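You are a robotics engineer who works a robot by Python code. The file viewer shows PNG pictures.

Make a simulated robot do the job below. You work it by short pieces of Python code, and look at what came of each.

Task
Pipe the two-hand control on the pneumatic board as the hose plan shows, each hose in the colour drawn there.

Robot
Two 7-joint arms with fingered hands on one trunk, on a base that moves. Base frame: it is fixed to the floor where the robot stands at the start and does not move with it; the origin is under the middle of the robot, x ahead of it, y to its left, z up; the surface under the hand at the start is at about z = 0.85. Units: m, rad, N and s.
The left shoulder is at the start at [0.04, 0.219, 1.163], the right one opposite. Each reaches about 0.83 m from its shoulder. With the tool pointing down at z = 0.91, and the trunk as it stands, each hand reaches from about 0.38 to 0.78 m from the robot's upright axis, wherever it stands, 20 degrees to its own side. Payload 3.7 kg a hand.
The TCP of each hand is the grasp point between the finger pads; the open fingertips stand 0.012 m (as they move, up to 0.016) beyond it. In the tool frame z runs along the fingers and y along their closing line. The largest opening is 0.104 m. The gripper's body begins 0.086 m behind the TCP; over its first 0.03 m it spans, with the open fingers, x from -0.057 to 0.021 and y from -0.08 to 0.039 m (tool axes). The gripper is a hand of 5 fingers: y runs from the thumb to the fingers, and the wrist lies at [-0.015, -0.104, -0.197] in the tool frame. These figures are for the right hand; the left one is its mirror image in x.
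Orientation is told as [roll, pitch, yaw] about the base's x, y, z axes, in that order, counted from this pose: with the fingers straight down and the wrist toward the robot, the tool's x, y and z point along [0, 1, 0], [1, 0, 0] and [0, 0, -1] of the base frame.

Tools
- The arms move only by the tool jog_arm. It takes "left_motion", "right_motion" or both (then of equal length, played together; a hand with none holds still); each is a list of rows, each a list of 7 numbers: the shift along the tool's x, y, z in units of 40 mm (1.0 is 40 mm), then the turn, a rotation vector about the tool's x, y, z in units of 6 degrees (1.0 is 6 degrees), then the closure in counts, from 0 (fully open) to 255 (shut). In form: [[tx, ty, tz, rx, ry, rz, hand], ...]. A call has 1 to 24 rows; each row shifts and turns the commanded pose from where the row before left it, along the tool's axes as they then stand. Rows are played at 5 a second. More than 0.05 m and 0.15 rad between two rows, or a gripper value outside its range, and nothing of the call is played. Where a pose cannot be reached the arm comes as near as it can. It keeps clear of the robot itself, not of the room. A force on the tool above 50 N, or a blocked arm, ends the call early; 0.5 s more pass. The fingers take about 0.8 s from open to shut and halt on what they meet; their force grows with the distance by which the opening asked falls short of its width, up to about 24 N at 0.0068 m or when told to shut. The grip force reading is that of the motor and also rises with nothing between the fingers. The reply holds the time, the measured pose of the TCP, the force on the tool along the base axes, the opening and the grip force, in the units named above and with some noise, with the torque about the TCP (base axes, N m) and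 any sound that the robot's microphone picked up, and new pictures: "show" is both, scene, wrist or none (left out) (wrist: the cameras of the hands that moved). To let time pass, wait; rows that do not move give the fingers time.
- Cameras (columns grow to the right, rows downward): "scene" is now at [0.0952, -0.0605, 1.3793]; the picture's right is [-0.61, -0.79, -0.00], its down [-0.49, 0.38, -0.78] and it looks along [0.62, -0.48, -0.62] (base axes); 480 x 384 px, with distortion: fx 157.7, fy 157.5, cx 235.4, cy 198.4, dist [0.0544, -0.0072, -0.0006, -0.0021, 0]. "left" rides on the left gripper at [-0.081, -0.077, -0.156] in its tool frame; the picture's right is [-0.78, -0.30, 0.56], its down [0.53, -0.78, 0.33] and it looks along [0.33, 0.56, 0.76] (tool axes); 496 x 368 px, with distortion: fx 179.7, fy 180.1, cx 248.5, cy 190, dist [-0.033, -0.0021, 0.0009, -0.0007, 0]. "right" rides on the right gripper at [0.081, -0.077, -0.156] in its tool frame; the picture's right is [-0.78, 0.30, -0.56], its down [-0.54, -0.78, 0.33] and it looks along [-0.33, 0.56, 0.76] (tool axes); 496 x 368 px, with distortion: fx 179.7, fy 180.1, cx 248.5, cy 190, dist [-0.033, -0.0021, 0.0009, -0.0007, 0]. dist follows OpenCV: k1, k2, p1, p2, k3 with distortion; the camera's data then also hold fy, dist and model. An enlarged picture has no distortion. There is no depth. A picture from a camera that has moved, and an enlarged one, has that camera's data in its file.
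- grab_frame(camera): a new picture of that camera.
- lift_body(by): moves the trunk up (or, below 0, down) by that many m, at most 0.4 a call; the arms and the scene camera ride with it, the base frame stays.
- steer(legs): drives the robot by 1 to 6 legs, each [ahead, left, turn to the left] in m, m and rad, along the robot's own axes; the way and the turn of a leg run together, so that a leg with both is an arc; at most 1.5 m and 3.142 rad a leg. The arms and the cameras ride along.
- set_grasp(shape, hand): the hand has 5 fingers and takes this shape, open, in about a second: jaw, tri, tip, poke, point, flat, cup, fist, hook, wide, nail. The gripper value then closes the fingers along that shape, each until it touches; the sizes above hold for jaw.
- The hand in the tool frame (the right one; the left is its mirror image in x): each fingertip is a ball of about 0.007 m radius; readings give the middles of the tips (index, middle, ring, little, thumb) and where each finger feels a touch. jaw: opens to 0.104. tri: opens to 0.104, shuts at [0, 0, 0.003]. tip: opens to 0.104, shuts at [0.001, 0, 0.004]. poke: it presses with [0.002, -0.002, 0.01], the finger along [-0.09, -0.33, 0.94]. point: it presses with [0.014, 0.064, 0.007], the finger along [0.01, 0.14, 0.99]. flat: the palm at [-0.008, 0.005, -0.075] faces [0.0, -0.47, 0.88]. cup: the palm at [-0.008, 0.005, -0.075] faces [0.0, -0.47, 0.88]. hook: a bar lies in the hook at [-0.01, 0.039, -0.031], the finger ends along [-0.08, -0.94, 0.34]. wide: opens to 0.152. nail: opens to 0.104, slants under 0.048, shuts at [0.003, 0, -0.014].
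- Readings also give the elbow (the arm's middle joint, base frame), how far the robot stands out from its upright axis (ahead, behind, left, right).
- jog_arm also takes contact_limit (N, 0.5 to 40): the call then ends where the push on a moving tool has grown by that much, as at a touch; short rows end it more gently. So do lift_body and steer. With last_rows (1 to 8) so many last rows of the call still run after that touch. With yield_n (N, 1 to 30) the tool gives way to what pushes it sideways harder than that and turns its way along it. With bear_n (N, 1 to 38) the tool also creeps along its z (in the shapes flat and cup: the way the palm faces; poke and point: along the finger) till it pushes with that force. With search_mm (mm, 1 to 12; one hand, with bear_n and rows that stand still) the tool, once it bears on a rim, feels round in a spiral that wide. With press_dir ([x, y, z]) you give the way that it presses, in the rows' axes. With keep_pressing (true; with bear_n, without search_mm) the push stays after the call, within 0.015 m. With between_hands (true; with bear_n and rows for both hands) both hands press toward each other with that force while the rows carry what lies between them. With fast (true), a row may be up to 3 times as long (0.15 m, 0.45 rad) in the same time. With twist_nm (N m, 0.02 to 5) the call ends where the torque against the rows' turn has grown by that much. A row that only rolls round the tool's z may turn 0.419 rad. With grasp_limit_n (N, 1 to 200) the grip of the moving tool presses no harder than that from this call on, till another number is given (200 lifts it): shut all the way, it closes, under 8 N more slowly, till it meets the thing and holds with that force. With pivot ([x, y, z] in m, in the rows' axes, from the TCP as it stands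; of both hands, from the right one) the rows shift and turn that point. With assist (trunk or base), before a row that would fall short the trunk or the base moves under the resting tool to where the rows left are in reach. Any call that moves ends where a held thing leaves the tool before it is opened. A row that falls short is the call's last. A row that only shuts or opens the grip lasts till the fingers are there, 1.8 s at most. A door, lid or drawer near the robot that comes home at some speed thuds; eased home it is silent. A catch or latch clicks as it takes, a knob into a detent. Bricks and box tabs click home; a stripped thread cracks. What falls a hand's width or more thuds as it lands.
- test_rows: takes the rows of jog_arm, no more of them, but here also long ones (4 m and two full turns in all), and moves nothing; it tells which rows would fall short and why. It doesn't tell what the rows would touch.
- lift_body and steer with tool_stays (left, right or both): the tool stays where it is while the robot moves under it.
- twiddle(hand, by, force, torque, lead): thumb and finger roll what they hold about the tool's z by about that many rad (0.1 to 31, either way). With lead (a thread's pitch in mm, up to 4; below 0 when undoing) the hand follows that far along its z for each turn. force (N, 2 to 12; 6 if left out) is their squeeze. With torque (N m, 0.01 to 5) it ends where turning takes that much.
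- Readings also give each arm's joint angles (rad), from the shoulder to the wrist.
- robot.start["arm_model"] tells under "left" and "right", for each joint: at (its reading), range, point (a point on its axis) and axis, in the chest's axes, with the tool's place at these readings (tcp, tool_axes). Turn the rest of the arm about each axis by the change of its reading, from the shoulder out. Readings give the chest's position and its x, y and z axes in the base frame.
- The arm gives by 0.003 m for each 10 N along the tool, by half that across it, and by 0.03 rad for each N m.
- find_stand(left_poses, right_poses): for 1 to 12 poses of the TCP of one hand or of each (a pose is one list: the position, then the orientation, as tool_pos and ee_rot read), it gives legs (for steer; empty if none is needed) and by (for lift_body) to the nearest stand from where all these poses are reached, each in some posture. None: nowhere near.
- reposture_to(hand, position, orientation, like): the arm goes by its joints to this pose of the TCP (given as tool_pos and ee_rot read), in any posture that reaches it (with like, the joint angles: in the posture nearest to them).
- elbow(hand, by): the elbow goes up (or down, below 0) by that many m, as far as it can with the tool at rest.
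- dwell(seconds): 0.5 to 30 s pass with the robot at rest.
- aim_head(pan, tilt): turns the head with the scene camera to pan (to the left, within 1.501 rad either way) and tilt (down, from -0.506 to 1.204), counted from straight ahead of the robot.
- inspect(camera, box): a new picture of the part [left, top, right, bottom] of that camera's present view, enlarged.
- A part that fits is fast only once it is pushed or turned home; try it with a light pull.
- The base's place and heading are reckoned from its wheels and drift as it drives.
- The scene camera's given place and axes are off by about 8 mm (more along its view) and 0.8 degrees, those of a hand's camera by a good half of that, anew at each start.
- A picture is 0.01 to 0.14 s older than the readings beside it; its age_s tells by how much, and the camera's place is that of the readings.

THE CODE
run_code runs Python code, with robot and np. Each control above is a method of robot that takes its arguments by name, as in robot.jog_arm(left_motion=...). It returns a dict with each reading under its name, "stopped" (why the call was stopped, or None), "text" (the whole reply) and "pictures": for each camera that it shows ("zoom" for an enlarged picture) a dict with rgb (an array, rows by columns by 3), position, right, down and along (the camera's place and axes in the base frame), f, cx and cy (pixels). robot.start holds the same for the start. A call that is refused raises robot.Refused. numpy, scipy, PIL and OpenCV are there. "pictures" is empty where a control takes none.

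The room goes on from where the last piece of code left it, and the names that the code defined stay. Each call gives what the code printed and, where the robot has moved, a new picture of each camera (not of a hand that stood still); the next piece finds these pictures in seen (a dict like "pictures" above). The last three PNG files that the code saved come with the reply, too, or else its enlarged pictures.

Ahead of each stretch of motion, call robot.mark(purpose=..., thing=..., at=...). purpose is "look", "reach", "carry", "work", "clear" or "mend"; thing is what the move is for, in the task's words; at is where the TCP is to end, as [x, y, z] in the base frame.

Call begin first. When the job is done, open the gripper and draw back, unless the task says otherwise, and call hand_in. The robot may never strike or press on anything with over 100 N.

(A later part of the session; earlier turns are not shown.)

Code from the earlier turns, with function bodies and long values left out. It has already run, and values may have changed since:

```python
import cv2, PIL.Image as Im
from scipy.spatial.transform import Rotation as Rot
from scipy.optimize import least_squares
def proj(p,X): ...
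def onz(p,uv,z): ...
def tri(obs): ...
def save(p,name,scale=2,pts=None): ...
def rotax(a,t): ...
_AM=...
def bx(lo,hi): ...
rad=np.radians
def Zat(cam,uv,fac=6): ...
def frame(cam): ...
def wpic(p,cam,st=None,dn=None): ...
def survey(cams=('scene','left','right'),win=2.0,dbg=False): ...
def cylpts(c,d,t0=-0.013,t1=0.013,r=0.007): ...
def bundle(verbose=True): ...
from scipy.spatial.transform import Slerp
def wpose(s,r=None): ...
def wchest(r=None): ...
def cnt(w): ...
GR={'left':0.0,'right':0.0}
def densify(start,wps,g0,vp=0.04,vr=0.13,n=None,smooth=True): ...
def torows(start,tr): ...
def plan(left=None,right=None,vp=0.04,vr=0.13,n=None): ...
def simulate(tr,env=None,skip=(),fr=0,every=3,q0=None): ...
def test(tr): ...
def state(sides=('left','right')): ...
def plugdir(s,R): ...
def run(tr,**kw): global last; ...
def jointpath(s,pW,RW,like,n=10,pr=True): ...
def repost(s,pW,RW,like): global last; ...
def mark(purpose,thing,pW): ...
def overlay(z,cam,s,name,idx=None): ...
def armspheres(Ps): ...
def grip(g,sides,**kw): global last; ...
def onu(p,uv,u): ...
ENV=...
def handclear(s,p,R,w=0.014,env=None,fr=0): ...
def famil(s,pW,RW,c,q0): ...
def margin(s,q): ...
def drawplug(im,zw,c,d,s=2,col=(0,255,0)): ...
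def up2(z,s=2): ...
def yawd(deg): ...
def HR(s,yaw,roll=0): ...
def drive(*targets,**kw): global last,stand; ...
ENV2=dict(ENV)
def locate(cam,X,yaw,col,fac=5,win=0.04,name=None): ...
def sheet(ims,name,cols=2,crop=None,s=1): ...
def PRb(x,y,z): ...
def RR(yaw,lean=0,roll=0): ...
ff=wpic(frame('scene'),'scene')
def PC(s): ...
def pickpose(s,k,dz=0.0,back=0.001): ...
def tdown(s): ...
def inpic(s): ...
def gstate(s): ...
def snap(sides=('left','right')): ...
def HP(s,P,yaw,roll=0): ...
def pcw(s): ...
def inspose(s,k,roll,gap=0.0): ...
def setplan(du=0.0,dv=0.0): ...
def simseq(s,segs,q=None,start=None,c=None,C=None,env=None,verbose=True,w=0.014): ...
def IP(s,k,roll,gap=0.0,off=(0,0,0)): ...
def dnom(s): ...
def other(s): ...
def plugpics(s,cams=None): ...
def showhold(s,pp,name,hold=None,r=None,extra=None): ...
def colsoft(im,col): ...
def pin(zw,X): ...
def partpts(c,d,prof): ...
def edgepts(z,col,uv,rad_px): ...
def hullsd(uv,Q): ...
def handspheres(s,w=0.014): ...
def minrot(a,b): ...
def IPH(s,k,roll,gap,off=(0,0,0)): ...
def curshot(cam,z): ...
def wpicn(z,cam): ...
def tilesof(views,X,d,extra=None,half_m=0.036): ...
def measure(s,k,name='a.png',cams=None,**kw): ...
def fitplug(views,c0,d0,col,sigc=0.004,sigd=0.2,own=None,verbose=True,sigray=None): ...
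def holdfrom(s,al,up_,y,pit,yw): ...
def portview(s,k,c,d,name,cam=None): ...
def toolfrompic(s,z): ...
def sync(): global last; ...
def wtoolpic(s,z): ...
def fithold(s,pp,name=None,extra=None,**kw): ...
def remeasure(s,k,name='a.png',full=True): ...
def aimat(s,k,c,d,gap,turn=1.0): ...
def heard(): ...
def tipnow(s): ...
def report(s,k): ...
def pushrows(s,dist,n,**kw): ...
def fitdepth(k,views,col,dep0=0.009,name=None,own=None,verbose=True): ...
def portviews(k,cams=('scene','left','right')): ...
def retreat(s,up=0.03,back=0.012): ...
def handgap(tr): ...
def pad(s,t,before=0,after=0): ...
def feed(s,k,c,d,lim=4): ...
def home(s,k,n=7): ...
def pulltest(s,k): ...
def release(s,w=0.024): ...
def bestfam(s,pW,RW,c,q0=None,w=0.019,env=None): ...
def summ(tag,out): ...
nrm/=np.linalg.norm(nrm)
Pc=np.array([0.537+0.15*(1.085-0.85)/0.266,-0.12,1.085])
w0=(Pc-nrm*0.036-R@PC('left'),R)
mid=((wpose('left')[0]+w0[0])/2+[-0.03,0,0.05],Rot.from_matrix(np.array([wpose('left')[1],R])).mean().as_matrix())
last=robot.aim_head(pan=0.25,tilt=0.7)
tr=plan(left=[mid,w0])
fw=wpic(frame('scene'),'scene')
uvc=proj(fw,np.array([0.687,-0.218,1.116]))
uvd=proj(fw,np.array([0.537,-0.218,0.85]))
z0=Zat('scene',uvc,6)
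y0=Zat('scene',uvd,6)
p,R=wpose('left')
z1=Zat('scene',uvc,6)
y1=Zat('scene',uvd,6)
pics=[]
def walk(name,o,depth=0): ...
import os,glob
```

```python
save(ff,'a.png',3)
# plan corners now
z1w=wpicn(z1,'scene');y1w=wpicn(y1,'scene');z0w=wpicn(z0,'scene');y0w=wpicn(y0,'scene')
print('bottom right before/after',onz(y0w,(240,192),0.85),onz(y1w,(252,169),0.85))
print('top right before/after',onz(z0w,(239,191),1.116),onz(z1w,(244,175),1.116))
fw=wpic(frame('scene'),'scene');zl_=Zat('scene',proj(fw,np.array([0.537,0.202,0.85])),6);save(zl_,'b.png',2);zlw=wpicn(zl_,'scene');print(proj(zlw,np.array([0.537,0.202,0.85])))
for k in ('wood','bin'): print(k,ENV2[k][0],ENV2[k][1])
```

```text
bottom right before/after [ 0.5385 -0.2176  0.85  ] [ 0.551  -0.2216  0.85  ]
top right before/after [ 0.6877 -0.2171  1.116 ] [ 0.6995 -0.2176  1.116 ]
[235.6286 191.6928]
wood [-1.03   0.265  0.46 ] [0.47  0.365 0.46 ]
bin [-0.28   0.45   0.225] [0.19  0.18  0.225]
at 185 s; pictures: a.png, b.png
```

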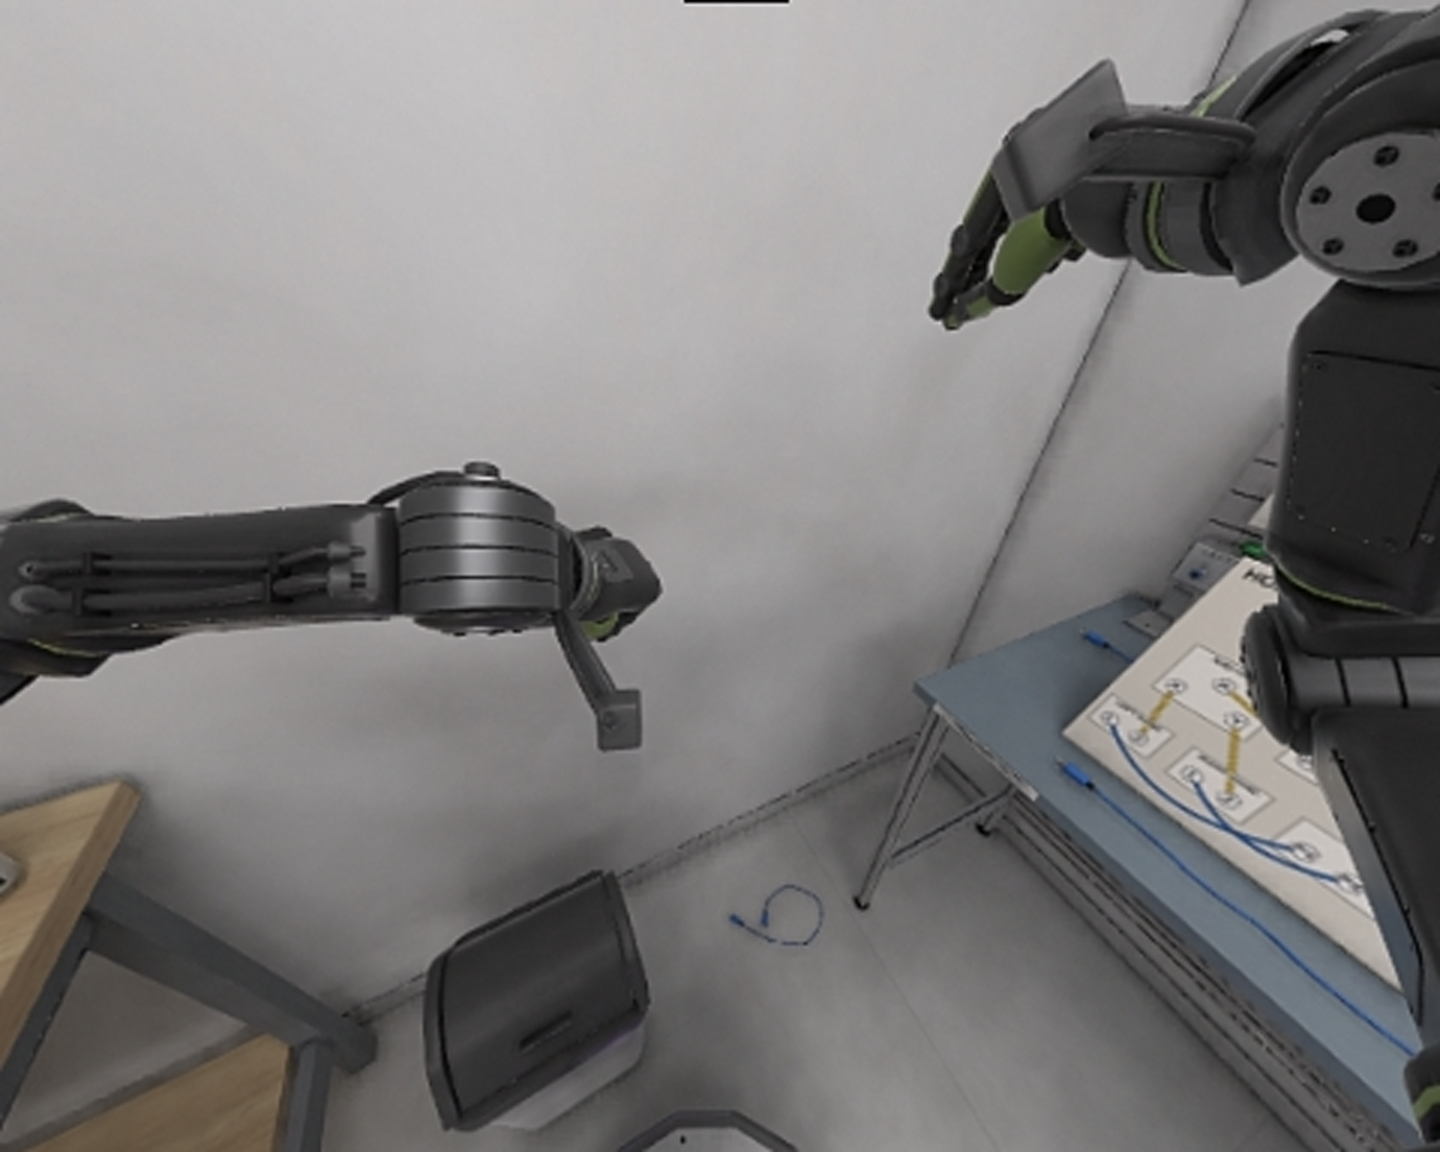

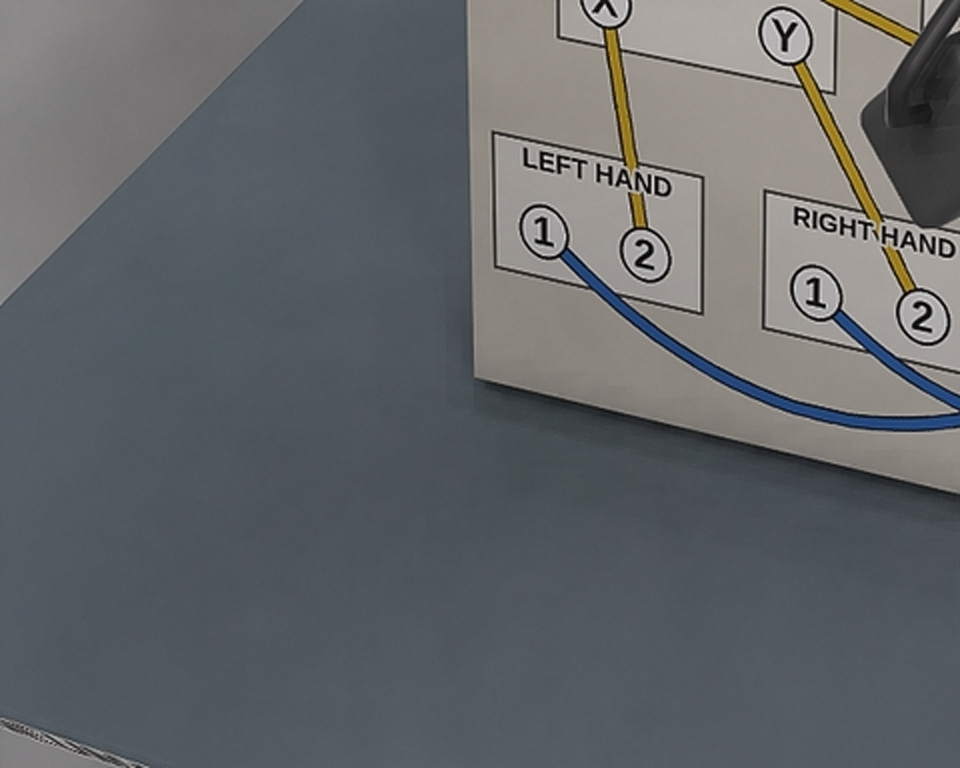

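```python
PLAN0=dict(bl=np.array([0.537,0.202,0.85]),br=np.array([0.538,-0.218,0.85]))
def planpose(mid,yaw):
    """mid: middle of the bottom front edge; sets ENV boxes"""
    setplan(0,0);Q=rotax([0,0,1],yaw);m0=np.array([0.537,-0.008,0.85])
    for k in ('plan','pfoot','gus','gus2'):
        c,hs,R=ENV[k];R=np.eye(3) if R is None else R;ENV[k]=(np.array(mid)+Q@(c-m0),hs,Q@R)
def cardgrasp(mid,yaw,depth=0.028,tilt=0.0):
    """TCP pose on the top edge; tilt: stand tipped forward about its bottom front edge"""
    Q=rotax([0,0,1],yaw)@rotax([0,1,0],-tilt);e=np.array([0.15,0,0.266]);L_=np.linalg.norm(e);e/=L_;n_=np.array([e[2],0,-e[0]])
    z=-e;y=n_;R=np.array([np.cross(y,z),y,z]).T
    return np.array(mid)+Q@(e*(L_-depth)+n_*0.002),Q@R
PM=np.array([0.5435,-0.009,0.85]);PY=rad(1.7);planpose(PM,PY)
pg,Rg=cardgrasp(PM,PY);print(pg,Rg)
p,R=wpose('left');pre=(pg-Rg[:,2]*0.06,Rg)
m1=(p-nrm*0.03+[0,0.01,0.03],R);sl=Slerp([0,1],Rot.from_matrix(np.array([R,Rg])))
m2=(np.array([0.665,-0.06,1.165]),sl(0.5).as_matrix())
q=simseq('left',[[m1,m2,pre],[(pg,Rg)],[cardgrasp(PM,PY,tilt=rad(22))],[(cardgrasp(PM,PY,tilt=rad(22))[0]+[0,0,0.05],cardgrasp(PM,PY,tilt=rad(22))[1])]],w=0.019)
rr=HP('right',[0.66,-0.55,1.05],-60,0);simseq('right',[[rr]],w=0.019)
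print(_AM['left']['lim'].T)
```

```text
[ 0.6814 -0.0049  1.0906] [[-0.0297  0.8707 -0.491 ]
 [ 0.9996  0.0258 -0.0146]
 [ 0.     -0.4912 -0.8711]]
  left n19 [ 1.68  0.87 -1.25  1.57  1.55 -1.87  0.72] el [0.5  0.17 1.25] min|q6| 1.54 lim 0.11 dq 0.11 e 0.000 (0.0138, 'plan', 'itip') (0.1066, 'plan', 'flange')
  left n3 [ 1.58  0.98 -1.27  1.77  1.53 -1.78  0.8 ] el [0.48 0.2  1.23] min|q6| 1.78 lim 0.16 dq 0.07 e 0.000 (-0.001, 'plan', 'mDIP') (0.0745, 'plan', 'flange')
  left n5 [ 1.64  1.34 -1.13  2.42  1.51 -1.66  1.08] el [0.37 0.25 1.23] min|q6| 1.66 lim 0.09 dq 0.19 e 0.000 (-0.0047, 'plan', 'iDIP') (0.08, 'plan', 'flange')
  left n3 [ 1.76  1.27 -1.06  2.33  1.63 -1.79  1.06] el [0.39 0.24 1.25] min|q6| 1.70 lim 0.12 dq 0.04 e 0.000 (0.0765, 'plan', 'iDIP') (0.1779, 'plan', 'flange')
  right n11 [ 1.57  1.17 -1.71  2.49  0.49 -1.53  0.62] el [ 0.43 -0.78  1.22] min|q6| 0.63 lim 0.02 dq 0.30 e 0.011 (0.1919, 'table', 'itip') (0.2276, 'table', 'cam')
[[-1.1519 -0.4014 -2.5656  0.0349 -2.8623 -2.0071 -3.002 ]
 [ 2.9671  2.5656  2.5656  2.5133  2.8623  2.0071  3.002 ]]
at 185 s; pictures: none, as the robot has not moved
```

```python
mark('reach','hose plan stand (to set it aside)',pg)
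drive((0.11,-0.27,0.0))
survey(('scene','right'));bundle(False)
p,R=wpose('left');sl=Slerp([0,1],Rot.from_matrix(np.array([R,Rg])))
m2=(np.array([0.62,-0.06,1.175]),sl(0.55).as_matrix())
rr=HP('right',[0.60,-0.58,1.0],-60,0)
q=simseq('left',[[m2,pre],[(pg,Rg)],[cardgrasp(PM,PY,tilt=rad(22))],[(cardgrasp(PM,PY,tilt=rad(22))[0]+[0,0,0.05],cardgrasp(PM,PY,tilt=rad(22))[1])]],w=0.019)
simseq('right',[[rr]],w=0.019)
tr=plan(left=[m2,pre],right=[rr]);test(tr);state()
```

```text
legs [[-0.136  0.009 -0.003]]
at [ 0.1071 -0.2698  1.2195] -0.0002464077218051165 None
scene 11 ['aA', 'aX', 'aY', 'm4', 'm14', 'm1', 'cA', 'm2', 'tI', 'tO', 'cB']
right 11 ['m2', 'm1', 'tI', 'tO', 'P1', 'P2', 'P3', 'm4', 'm14', 'R2', 'cB']
  left n17 [ 1.73  0.41 -1.28  0.67  1.34 -1.78  0.27] el [0.44 0.06 1.27] min|q6| 1.53 lim 0.18 dq 0.15 e 0.000 (0.0331, 'plan', 'itip') (0.121, 'cyl', 'flange')
  left n3 [ 1.6   0.59 -1.26  1.04  1.36 -1.74  0.45] el [0.42 0.11 1.23] min|q6| 1.74 lim 0.23 dq 0.15 e 0.000 (-0.001, 'plan', 'mDIP') (0.0745, 'plan', 'flange')
  left n5 [ 1.55  1.03 -1.15  1.95  1.29 -1.63  0.88] el [0.33 0.21 1.22] min|q6| 1.63 lim 0.28 dq 0.25 e 0.000 (-0.0047, 'plan', 'iDIP') (0.08, 'plan', 'flange')
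  left n3 [ 1.65  0.98 -1.11  1.87  1.36 -1.74  0.85] el [0.34 0.2  1.24] min|q6| 1.67 lim 0.27 dq 0.03 e 0.000 (0.0765, 'plan', 'iDIP') (0.1779, 'plan', 'flange')
  right n11 [ 1.44  1.16 -1.71  2.19  0.38 -1.23  0.53] el [ 0.29 -0.77  1.2 ] min|q6| 0.59 lim 0.29 dq 0.28 e 0.000 (0.1423, 'table', 'itip') (0.1784, 'table', 'cam')
every row is in reach
left fingertips at the last pose, as now bent (base frame): [[0.697, -0.233, 1.145], [0.696, -0.223, 1.185], [0.702, -0.206, 1.194], [0.708, -0.196, 1.2], [0.665, -0.224, 1.165]]
right fingertips at the last pose, as now bent (base frame): [[0.42, -0.737, 1.0], [0.393, -0.727, 1.03], [0.392, -0.733, 1.048], [0.391, -0.736, 1.061], [0.381, -0.745, 1.001]]
left p [ 0.5353 -0.1075  1.0837] d [ 0.9857  0.1683 -0.0047] F [-1.   0.4  0.2] w 0.0247 gf 0.0 
   q [ 1.57  0.85 -1.38  2.36  1.09 -1.51 -0.36] el [0.374 0.176 1.224] (0.1993, 'gus', 'flange')
right p [ 0.6321 -0.5115  1.1622] d [ 1.     -0.0022  0.0055] F [-0.6  0.6 -0.4] w 0.0247 gf 0.0 
   q [ 1.69  1.29 -1.47  1.89  2.04 -0.7  -1.31] el [ 0.256 -0.786  1.235] (0.334, 'table', 'cam')
t 186.4 chest [ 0.1093 -0.2701  1.2195] stopped None {}
at 186 s; pictures: scene, right, left, 772_zoom.png, 773_zoom.png, 774_zoom.png
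```

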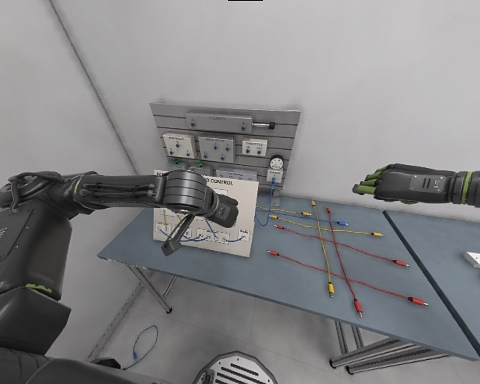

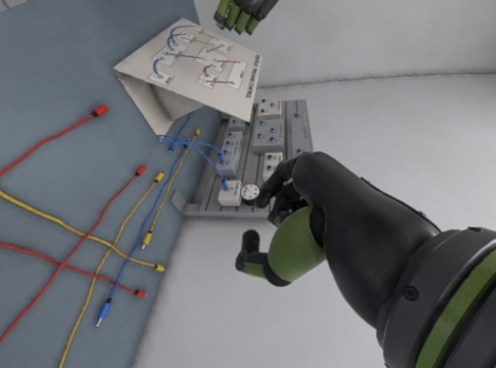

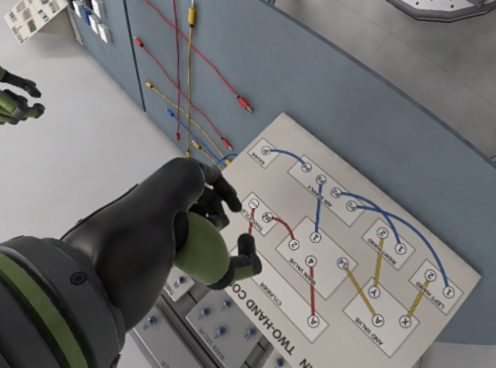

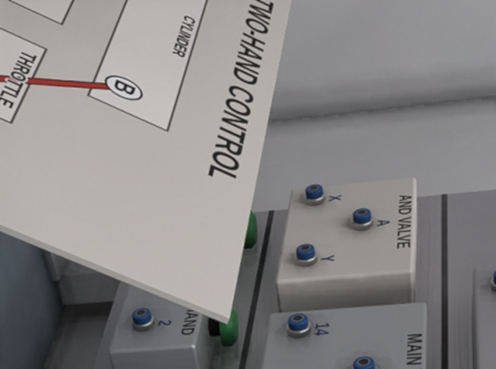

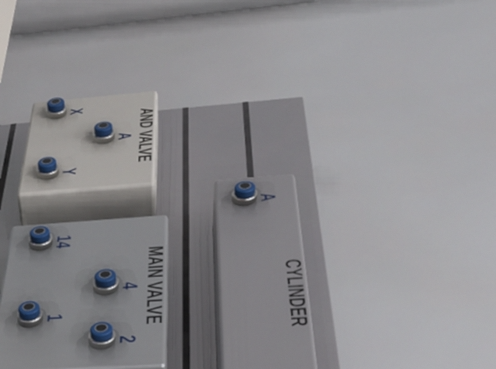

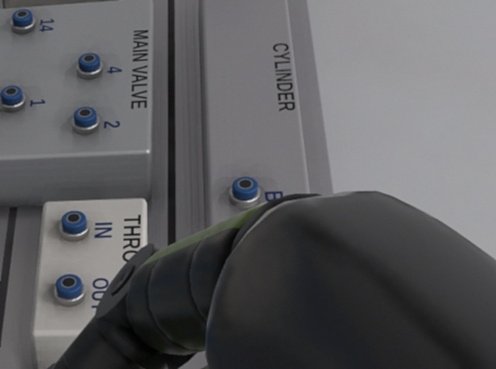

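```python
PLANPIC=robot.inspect(camera='left',box=[240,110,496,368])['pictures']['zoom']
Im.fromarray(cv2.resize(np.ascontiguousarray(PLANPIC['rgb'][::-1,::-1]),None,fx=2,fy=2,interpolation=cv2.INTER_CUBIC)).save('a.png')
last=robot.set_grasp(shape='jaw',hand='left');GR['left']=0.0
pre=(pg-Rg[:,2]*0.055,Rg,cnt(0.05));m2=(np.array([0.61,-0.06,1.19]),sl(0.6).as_matrix(),cnt(0.05))
tr=plan(left=[m2,pre],right=[rr]);simulate({'left':tr['left']},every=0);run(tr);state()
last=robot.aim_head(pan=-1.3,tilt=0.5);save(frame('scene'),'b.png',3);save(frame('right'),'c.png',2)
```

```text
left worst (0.0322, 'plan', 'itip', 13)
left p [ 0.7084 -0.0037  1.1397] d [-0.3629  0.698  -0.6173] F [ 0.5  1.  -0.4] w 0.0496 gf 0.0 
   q [ 1.74  0.45 -1.35  0.74  1.41 -1.76  0.3 ] el [0.439 0.073 1.275] (0.1241, 'cyl', 'flange')
right p [ 0.6065 -0.5889  0.9931] d [ 0.4965 -0.868   0.0016] F [ 0.5 -0.6 -0.6] w 0.0247 gf 0.1 
   q [ 1.42  1.15 -1.68  2.2   0.37 -1.25  0.53] el [ 0.295 -0.769  1.197] (0.1801, 'table', 'cam')
t 191.9 chest [ 0.1112 -0.2701  1.2211] stopped None {}
at 194 s; pictures: scene, right, left, a.png, b.png, c.png
```

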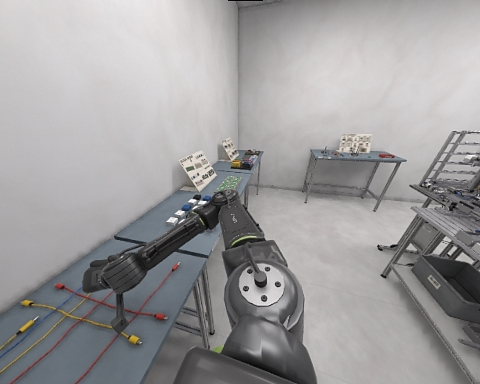

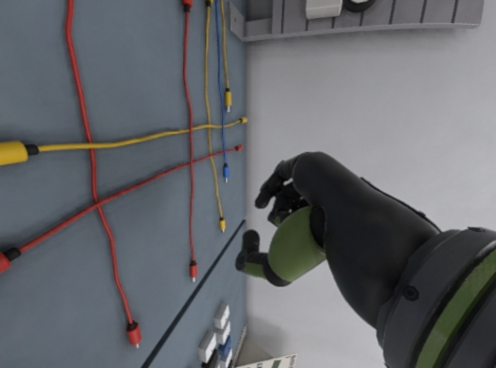

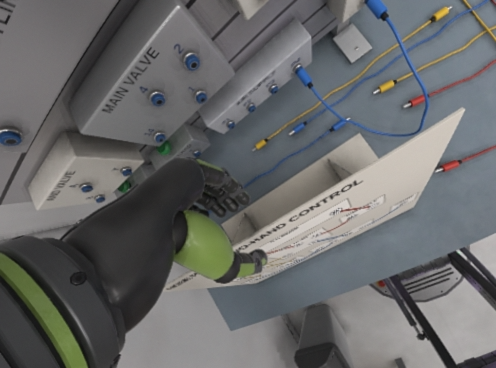

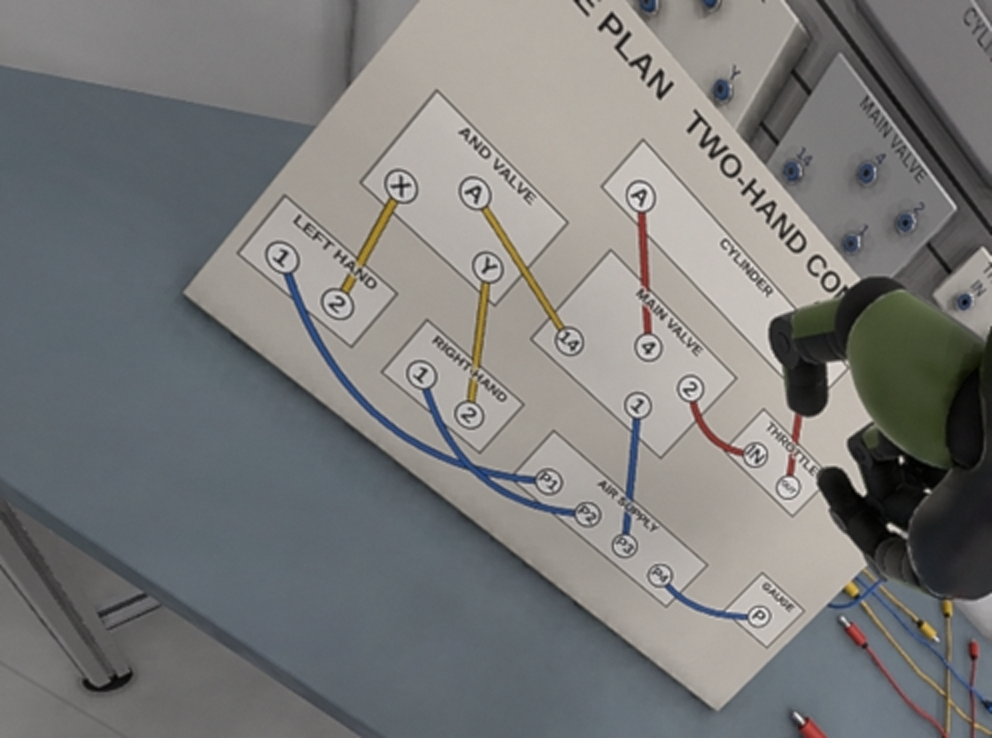

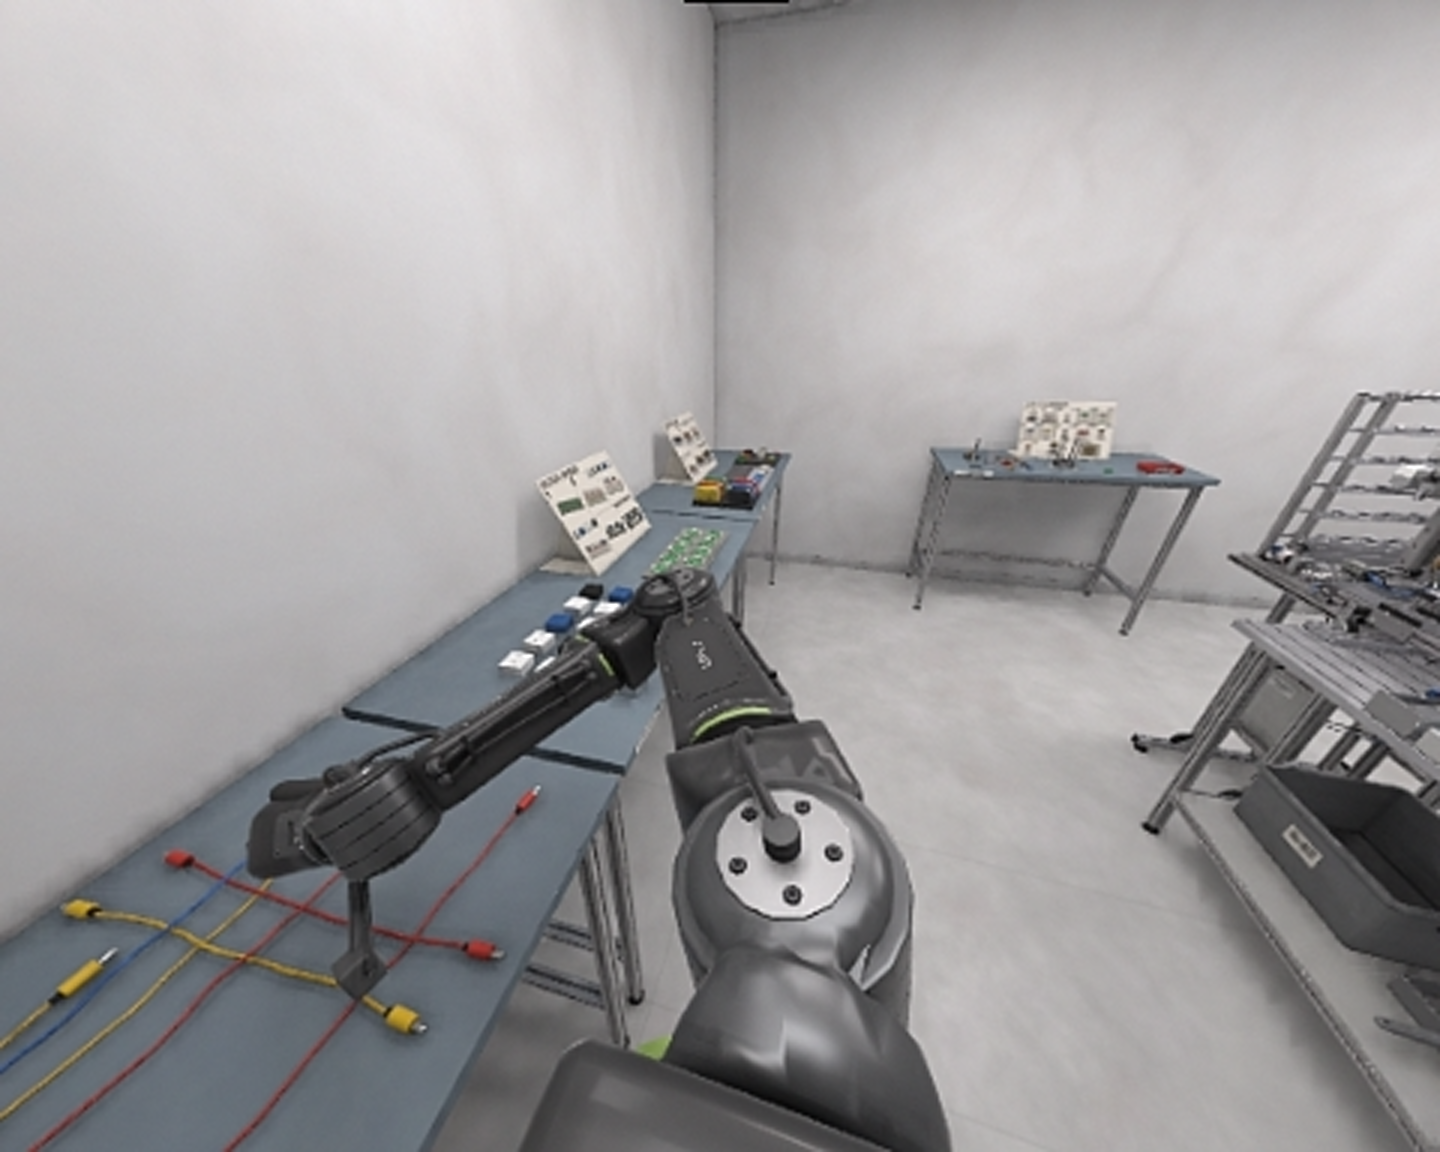

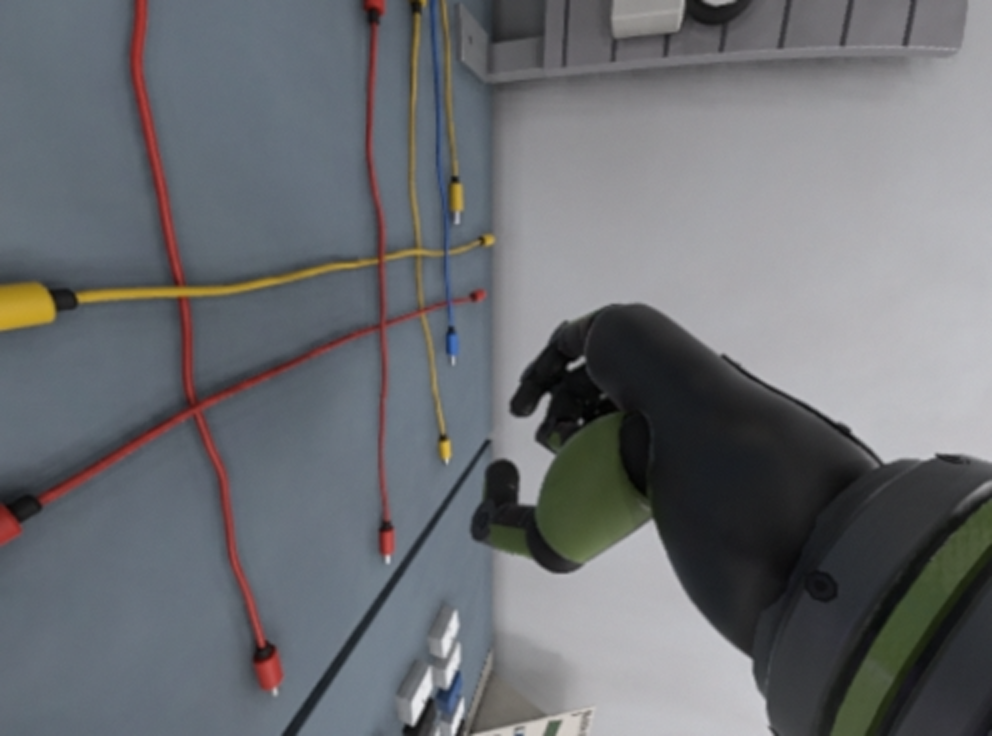

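```python
fw=wpic(frame('scene'),'scene');zz=robot.inspect(camera='scene',box=[105,160,230,260])['pictures']['zoom'];zw=wpicn(zz,'scene')
im=up2(zz,2)
for u in np.arange(0.7,1.01,0.05):
    for v in np.arange(-1.6,-0.79,0.1):
        uv=proj(zw,np.array([u,v,0.85]));cv2.circle(im,tuple(int(x) for x in (uv+.5)*2),2,(255,0,255) if abs(u-0.8)>0.01 else (0,255,0),-1)
Im.fromarray(im).save('a.png')
zr=robot.inspect(camera='right',box=[170,270,300,367])['pictures']['zoom'];zrw=wpicn(zr,'right');im=up2(zr,2)
for u in np.arange(0.7,1.01,0.05):
    for v in np.arange(-1.6,-0.79,0.1):
        uv=proj(zrw,np.array([u,v,0.85]));cv2.circle(im,tuple(int(x) for x in (uv+.5)*2),2,(255,0,255) if abs(u-0.8)>0.01 else (0,255,0),-1)
Im.fromarray(im).save('b.png')
```

```text
at 194 s; pictures: a.png, b.png
```

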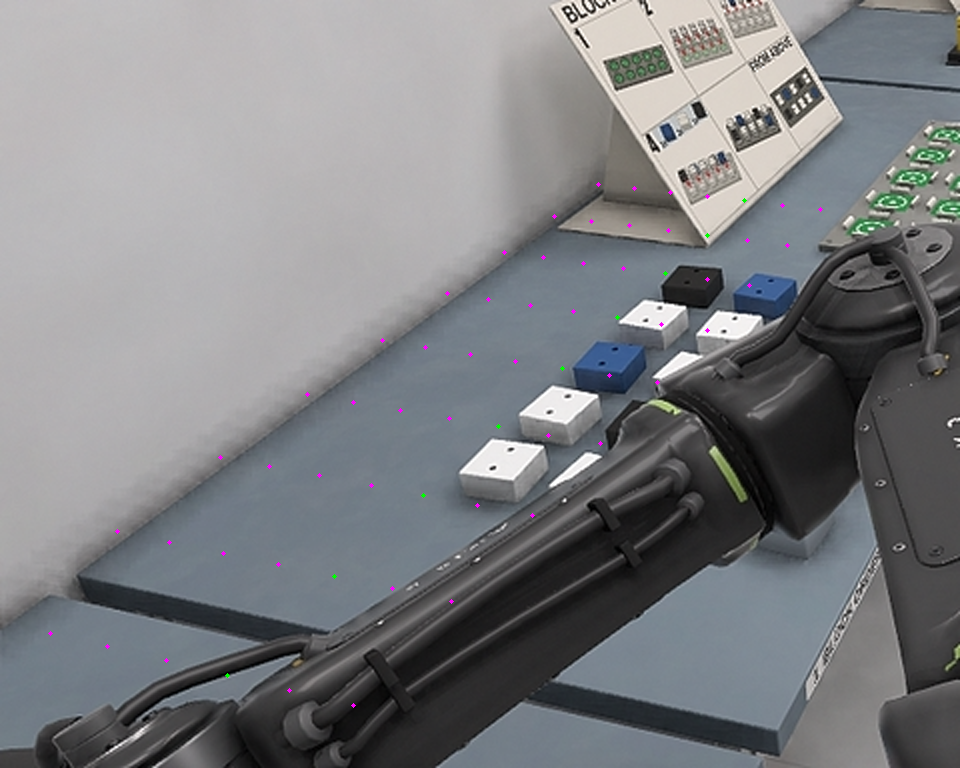

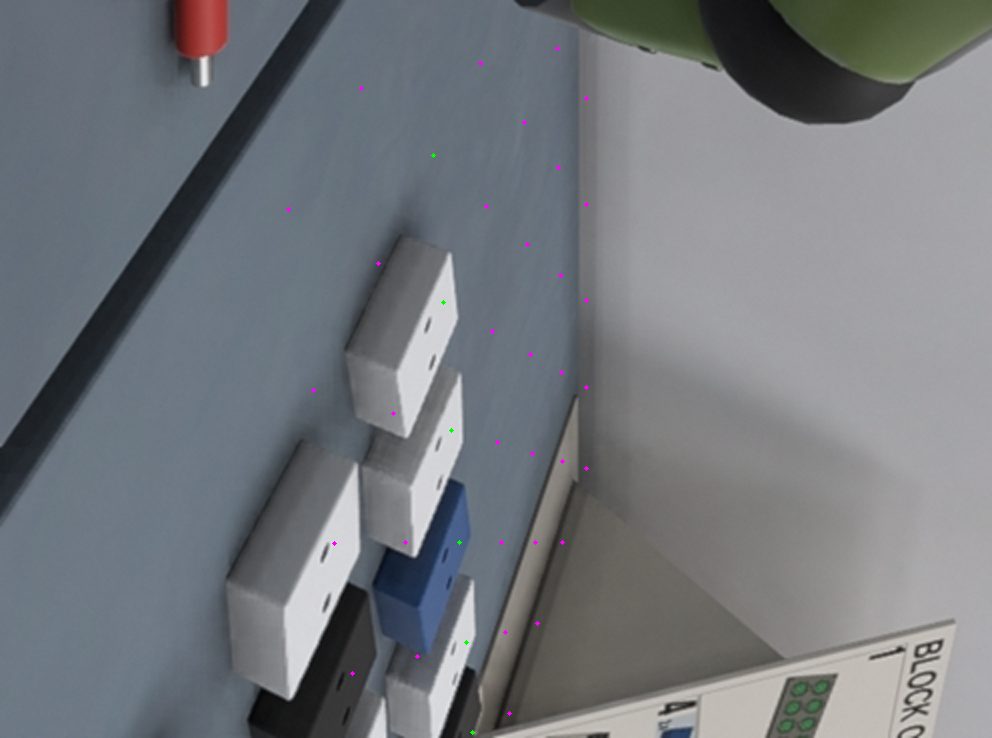

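```python
frw=wpic(frame('right'),'right')
H=lambda x,y,s=2:((x+.5)/s-.5,(y+.5)/s-.5)
for n_,a_,b_,cam in (('blk bottom back',H(461,492),H(404,236),zrw),('blk top back',H(458,474),H(451,254),zrw),('blk bottom front',H(515,503),H(346,352),zrw),('blk top front',H(515,481),H(397,371),zrw),('table corner',H(78,577),H(489,439),frw),('their foot',H(559,229),H(577,395),zrw)):
    print(n_,tri([(zw,a_),(cam,b_)]))
for n_,a_ in (('their plan front',H(708,246)),('black back',H(663,298)),('blue back',H(575,385)),('table front corner',H(778,729)),('edge',H(330,384)),('edge2',H(540,240))):
    print(n_,onz(zw,a_,0.87))
print('wall by right cam, at z=.87',onz(zrw,H(578,200),0.87))
```

```text
blk bottom back (array([ 0.7694, -1.0086,  0.852 ]), [0.0009, 0.0009])
blk top back (array([ 0.7651, -1.0041,  0.8747]), [0.0005, 0.0005])
blk bottom front (array([ 0.7197, -1.0075,  0.8522]), [0.0002, 0.0002])
blk top front (array([ 0.7205, -1.0117,  0.8717]), [0.0017, 0.0017])
table corner (array([ 1.0006, -0.8599,  0.8372]), [0.0013, 0.0013])
their foot (array([ 0.9752, -1.4692,  0.8509]), [0.0018, 0.0018])
their plan front [ 0.7644 -1.4369  0.87  ]
black back [ 0.7541 -1.3166  0.87  ]
blue back [ 0.751  -1.1497  0.87  ]
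table front corner [ 0.4175 -0.8372  0.87  ]
edge [ 0.9641 -1.0945  0.87  ]
edge2 [ 0.9513 -1.4028  0.87  ]
wall by right cam, at z=.87 [ 0.9299 -1.193   0.87  ]
at 194 s; pictures: none, as the robot has not moved
```

```python
mark('reach','hose plan stand (to set it aside)',pg)
last=robot.aim_head(pan=0.0,tilt=0.65)
flw=wpic(frame('left'),'left');print('model top corners px',proj(flw,np.array([0.6995,-0.2176,1.116])),proj(flw,np.array([0.687,0.202,1.116])))
tr=plan(left=[(pg,Rg,cnt(0.04))],vp=0.02);run(tr,contact_limit=4);state(('left',))
if not last['stopped']:
    grip(255,['left'],grasp_limit_n=24);state(('left',));print(last['left_fingertips'],last.get('left_touch'))
```

```text
model top corners px [464.3371 105.5931] [154.3416 291.5904]
left p [ 0.6819 -0.0064  1.0913] d [-0.3696  0.6961 -0.6155] F [0.5 0.5 0.8] w 0.0413 gf 0.1 
   q [ 1.65  0.61 -1.37  1.05  1.44 -1.7   0.47] el [0.421 0.117 1.245] (0.0759, 'plan', 'flange')
t 198.5 chest [ 0.111  -0.2693  1.2209] stopped None {}
left p [ 0.6831 -0.0054  1.0904] d [-0.3682  0.6944 -0.6183] F [-0.9 -0.7  0. ] w 0.0 gf 23.1 
   q [ 1.65  0.61 -1.37  1.05  1.44 -1.69  0.46] el [0.421 0.117 1.245] (0.0754, 'plan', 'flange')
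t 201.3 chest [ 0.1112 -0.269   1.2209] stopped None {'left_touch': [[-0.0071, -0.0011, 0.0037], [0.0103, -0.0019, 0.0027], [0.0276, -0.0038, -0.0004], [0.0424, -0.0035, -0.0119], [-0.0001, -0.0044, 0.0029]]}
[[-0.0069, 0.0029, 0.0044], [0.0111, 0.0029, 0.0027], [0.0268, 0.0032, -0.0001], [0.0429, 0.0024, -0.011], [-0.001, -0.0092, 0.0026]] [[-0.0071, -0.0011, 0.0037], [0.0103, -0.0019, 0.0027], [0.0276, -0.0038, -0.0004], [0.0424, -0.0035, -0.0119], [-0.0001, -0.0044, 0.0029]]
at 201 s; pictures: scene, left
```

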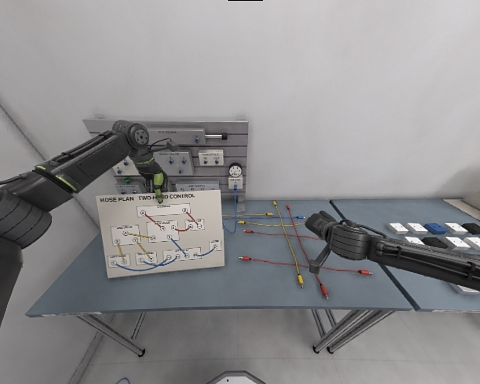

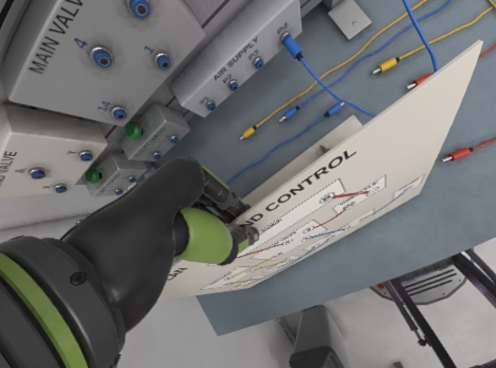

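```python
CG=lambda t,dp=(0,0,0):(cardgrasp(PM,PY,tilt=rad(t))[0]+np.array(dp)+OFFG,cardgrasp(PM,PY,tilt=rad(t))[1])
OFFG=wpose('left')[0]-pg
end=CG(20,(-0.04,0,0.065));mark('carry','hose plan stand (to set it aside)',end[0])
tr=plan(left=[CG(7,(0,0,0.001)),CG(14,(0,0,0.002)),CG(20,(-0.005,0,0.012)),end],vp=0.02,vr=0.07);run(tr);state(('left',));print(last['left_torque'])
save(frame('scene'),'a.png',2);save(frame('right'),'b.png',2)
```

```text
left p [ 0.5514 -0.0106  1.1886] d [-0.138   0.7059 -0.6947] F [ 0.3  0.1 -2.7] w 0.0 gf 24.0 
   q [ 1.79  1.03 -1.21  1.93  1.48 -1.76  0.9 ] el [0.323 0.212 1.265] (0.2324, 'plan', 'flange')
t 204.3 chest [ 0.1092 -0.2705  1.2189] stopped None {'left_touch': [[-0.0075, -0.0001, 0.0039], [0.0105, -0.0019, 0.0028], [0.0267, -0.0048, -0.0001], None, [-0.0014, -0.0037, 0.0035]]}
[-0.04, 0.0, 0.01]
at 204 s; pictures: scene, left, a.png, b.png
```

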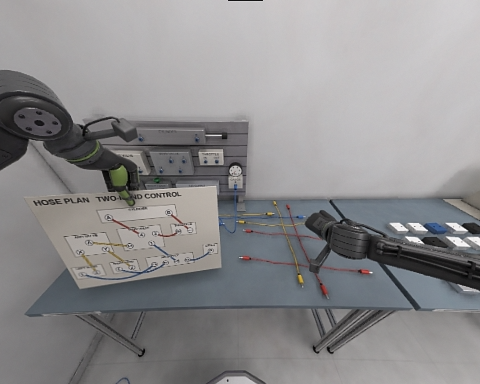

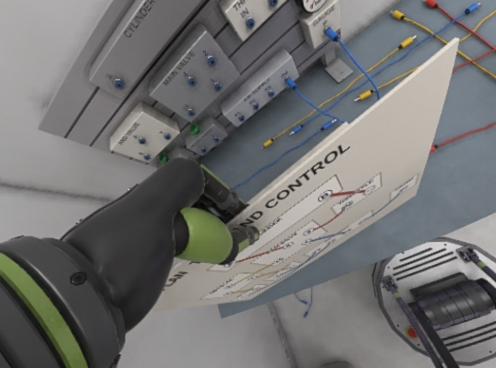

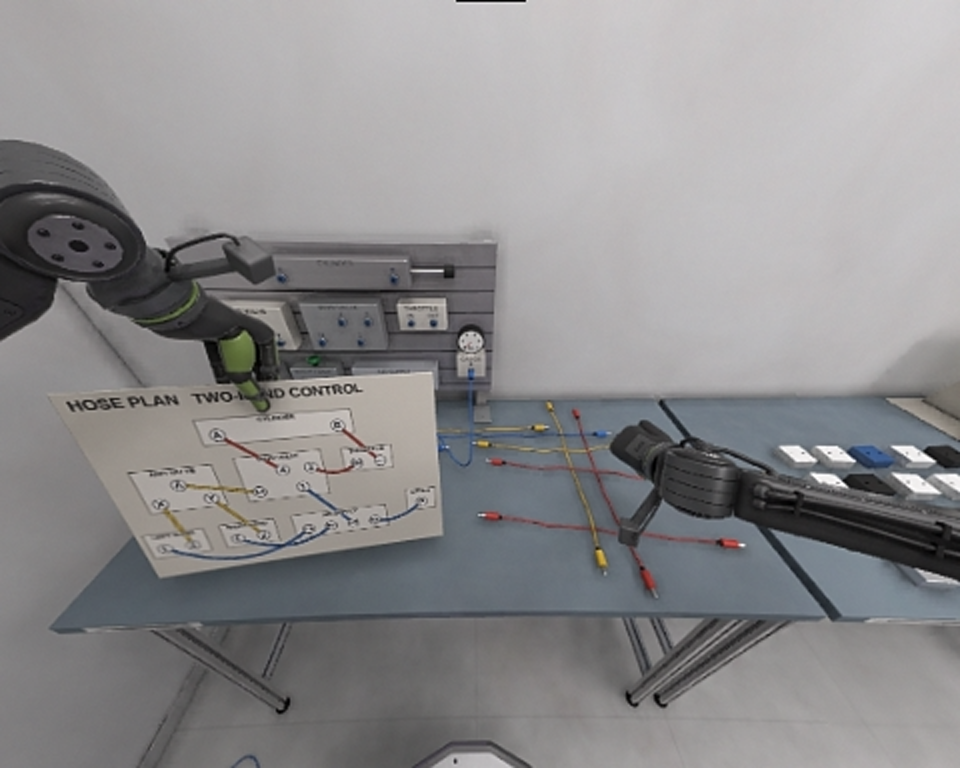

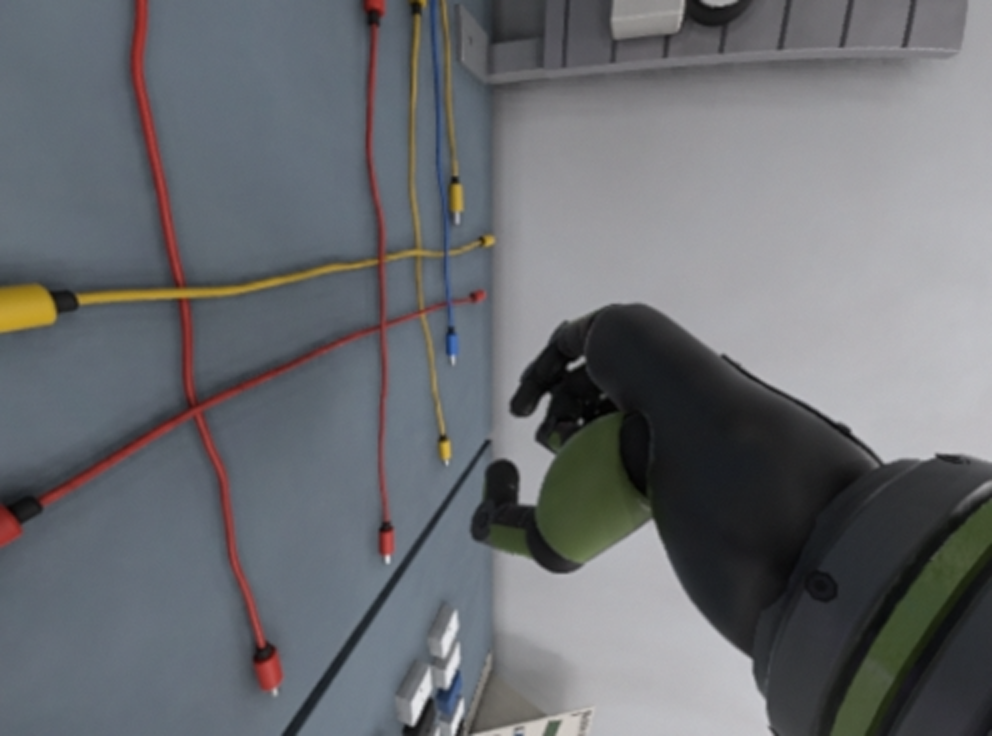

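```python
CARD=np.array([[0,0.21,0],[0,-0.21,0],[0.15,-0.21,0.266],[0.15,0.21,0.266]])  # bl, br, tr, tl about the bottom front middle
def fitcard(obs,m0,rv0):
    def res(x):
        Q=Rot.from_rotvec(x[3:]).as_matrix();return np.concatenate([proj(p_,x[:3]+Q@CARD[i])-np.array(uv) for p_,i,uv in obs])
    s_=least_squares(res,np.r_[m0,rv0]);Q=Rot.from_rotvec(s_.x[3:]).as_matrix()
    print('mid',s_.x[:3],'roll,pitch,yaw',np.round(Rot.from_matrix(Q).as_euler('xyz',degrees=True),1),'rms px',np.sqrt(np.mean(s_.fun**2)));return s_.x[:3],Q
fw=wpic(frame('scene'),'scene');flw=wpic(frame('left'),'left')
m_,Q_=fitcard([(fw,3,H(49,395)),(fw,2,H(434,372)),(fw,1,H(442,535)),(fw,0,H(160,576)),(flw,2,(457,38)),(flw,1,(417,196))],[0.5,0,0.92],[0,-0.35,0])
p,R=wpose('left');print('TCP in card frame',Q_.T@(p-m_));print(np.array([m_+Q_@c_ for c_ in CARD]))
CH=(Q_.T@(p-m_),Q_.T@R)
```

```text
mid [ 0.4865 -0.0155  0.9174] roll,pitch,yaw [  0.9 -16.5   7. ] rms px 1.1365342380250898
TCP in card frame [0.1395 0.0006 0.2415]
[[ 0.4602  0.1928  0.9205]
 [ 0.5129 -0.2238  0.9143]
 [ 0.581  -0.2196  1.212 ]
 [ 0.5283  0.197   1.2181]]
at 204 s; pictures: none, as the robot has not moved
```

```python
for k in ('plan','pfoot','gus','gus2'): ENV.pop(k,None);ENV2.pop(k,None)
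ENV['table2']=bx(np.array([0.425,-2.1,0.82]),np.array([0.985,-0.85,0.878]))
def cardbox(u0,vc): 
    pb=np.array([u0,vc,0.85]);pt=pb+[0.15,0,0.266];pe=(pt-pb)/np.linalg.norm(pt-pb)
    return ((pb+pt)/2,np.array([0.153,0.211,0.003]),np.array([pe,[0,1,0],np.cross(pe,[0,1,0])]).T)
ENV['theirplan']=cardbox(0.785,-1.68)
for s in ('left','right'): simseq(s,[('drive',-0.03,-0.78),('drive',0.19,-0.25)])
mark('carry','hose plan stand (to set it aside)',np.array([0.928,-1.1,1.09]))
drive((0.08,-1.05,0.0),(0.27,-1.30,0.0));state();print(last['left_fingertips'])
save(frame('scene'),'a.png',3)
```

```text
drive -> [ 0.08 -1.05  1.22] (0.3189, 'table2', 'itip')
  drive -> [ 0.27 -1.3   1.22] (0.2217, 'back', 'iPIP')
  drive -> [ 0.08 -1.05  1.22] (0.117, 'table2', 'itip')
  drive -> [ 0.27 -1.3   1.22] (0.071, 'theirplan', 'iDIP')
legs [[-0.029 -0.779  0.   ]
 [ 0.19  -0.25   0.   ]]
at [ 0.2835 -1.3301  1.2182] 0.01693131511562222 None
left p [ 0.7188 -1.0627  1.1881] d [-0.1499  0.7048 -0.6934] F [-0.4  0.2 -2. ] w 0.0 gf 23.9 
   q [ 1.79  1.03 -1.21  1.93  1.48 -1.76  0.9 ] el [ 0.489 -0.844  1.264] (0.2662, 'back', 'flange')
right p [ 0.7846 -1.641   0.9929] d [ 0.5112 -0.8595 -0.0004] F [-0.7  0.4 -0.1] w 0.0247 gf 0.0 
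   q [ 1.42  1.15 -1.68  2.2   0.38 -1.25  0.52] el [ 0.476 -1.826  1.196] (0.1523, 'table2', 'cam')
t 211.2 chest [ 0.2835 -1.3301  1.2182] stopped None {'left_touch': [[-0.0058, 0.0002, 0.0033], [0.0089, -0.0027, 0.0023], [0.0272, -0.0042, 0.0009], None, [0.0001, -0.0047, 0.0035]]}
[[-0.0061, 0.0042, 0.0051], [0.0091, 0.0028, 0.0025], [0.0266, 0.0014, 0.0009], [0.043, 0.0015, -0.0135], [-0.0007, -0.008, 0.0034]]
at 211 s; pictures: scene, right, left, a.png
```

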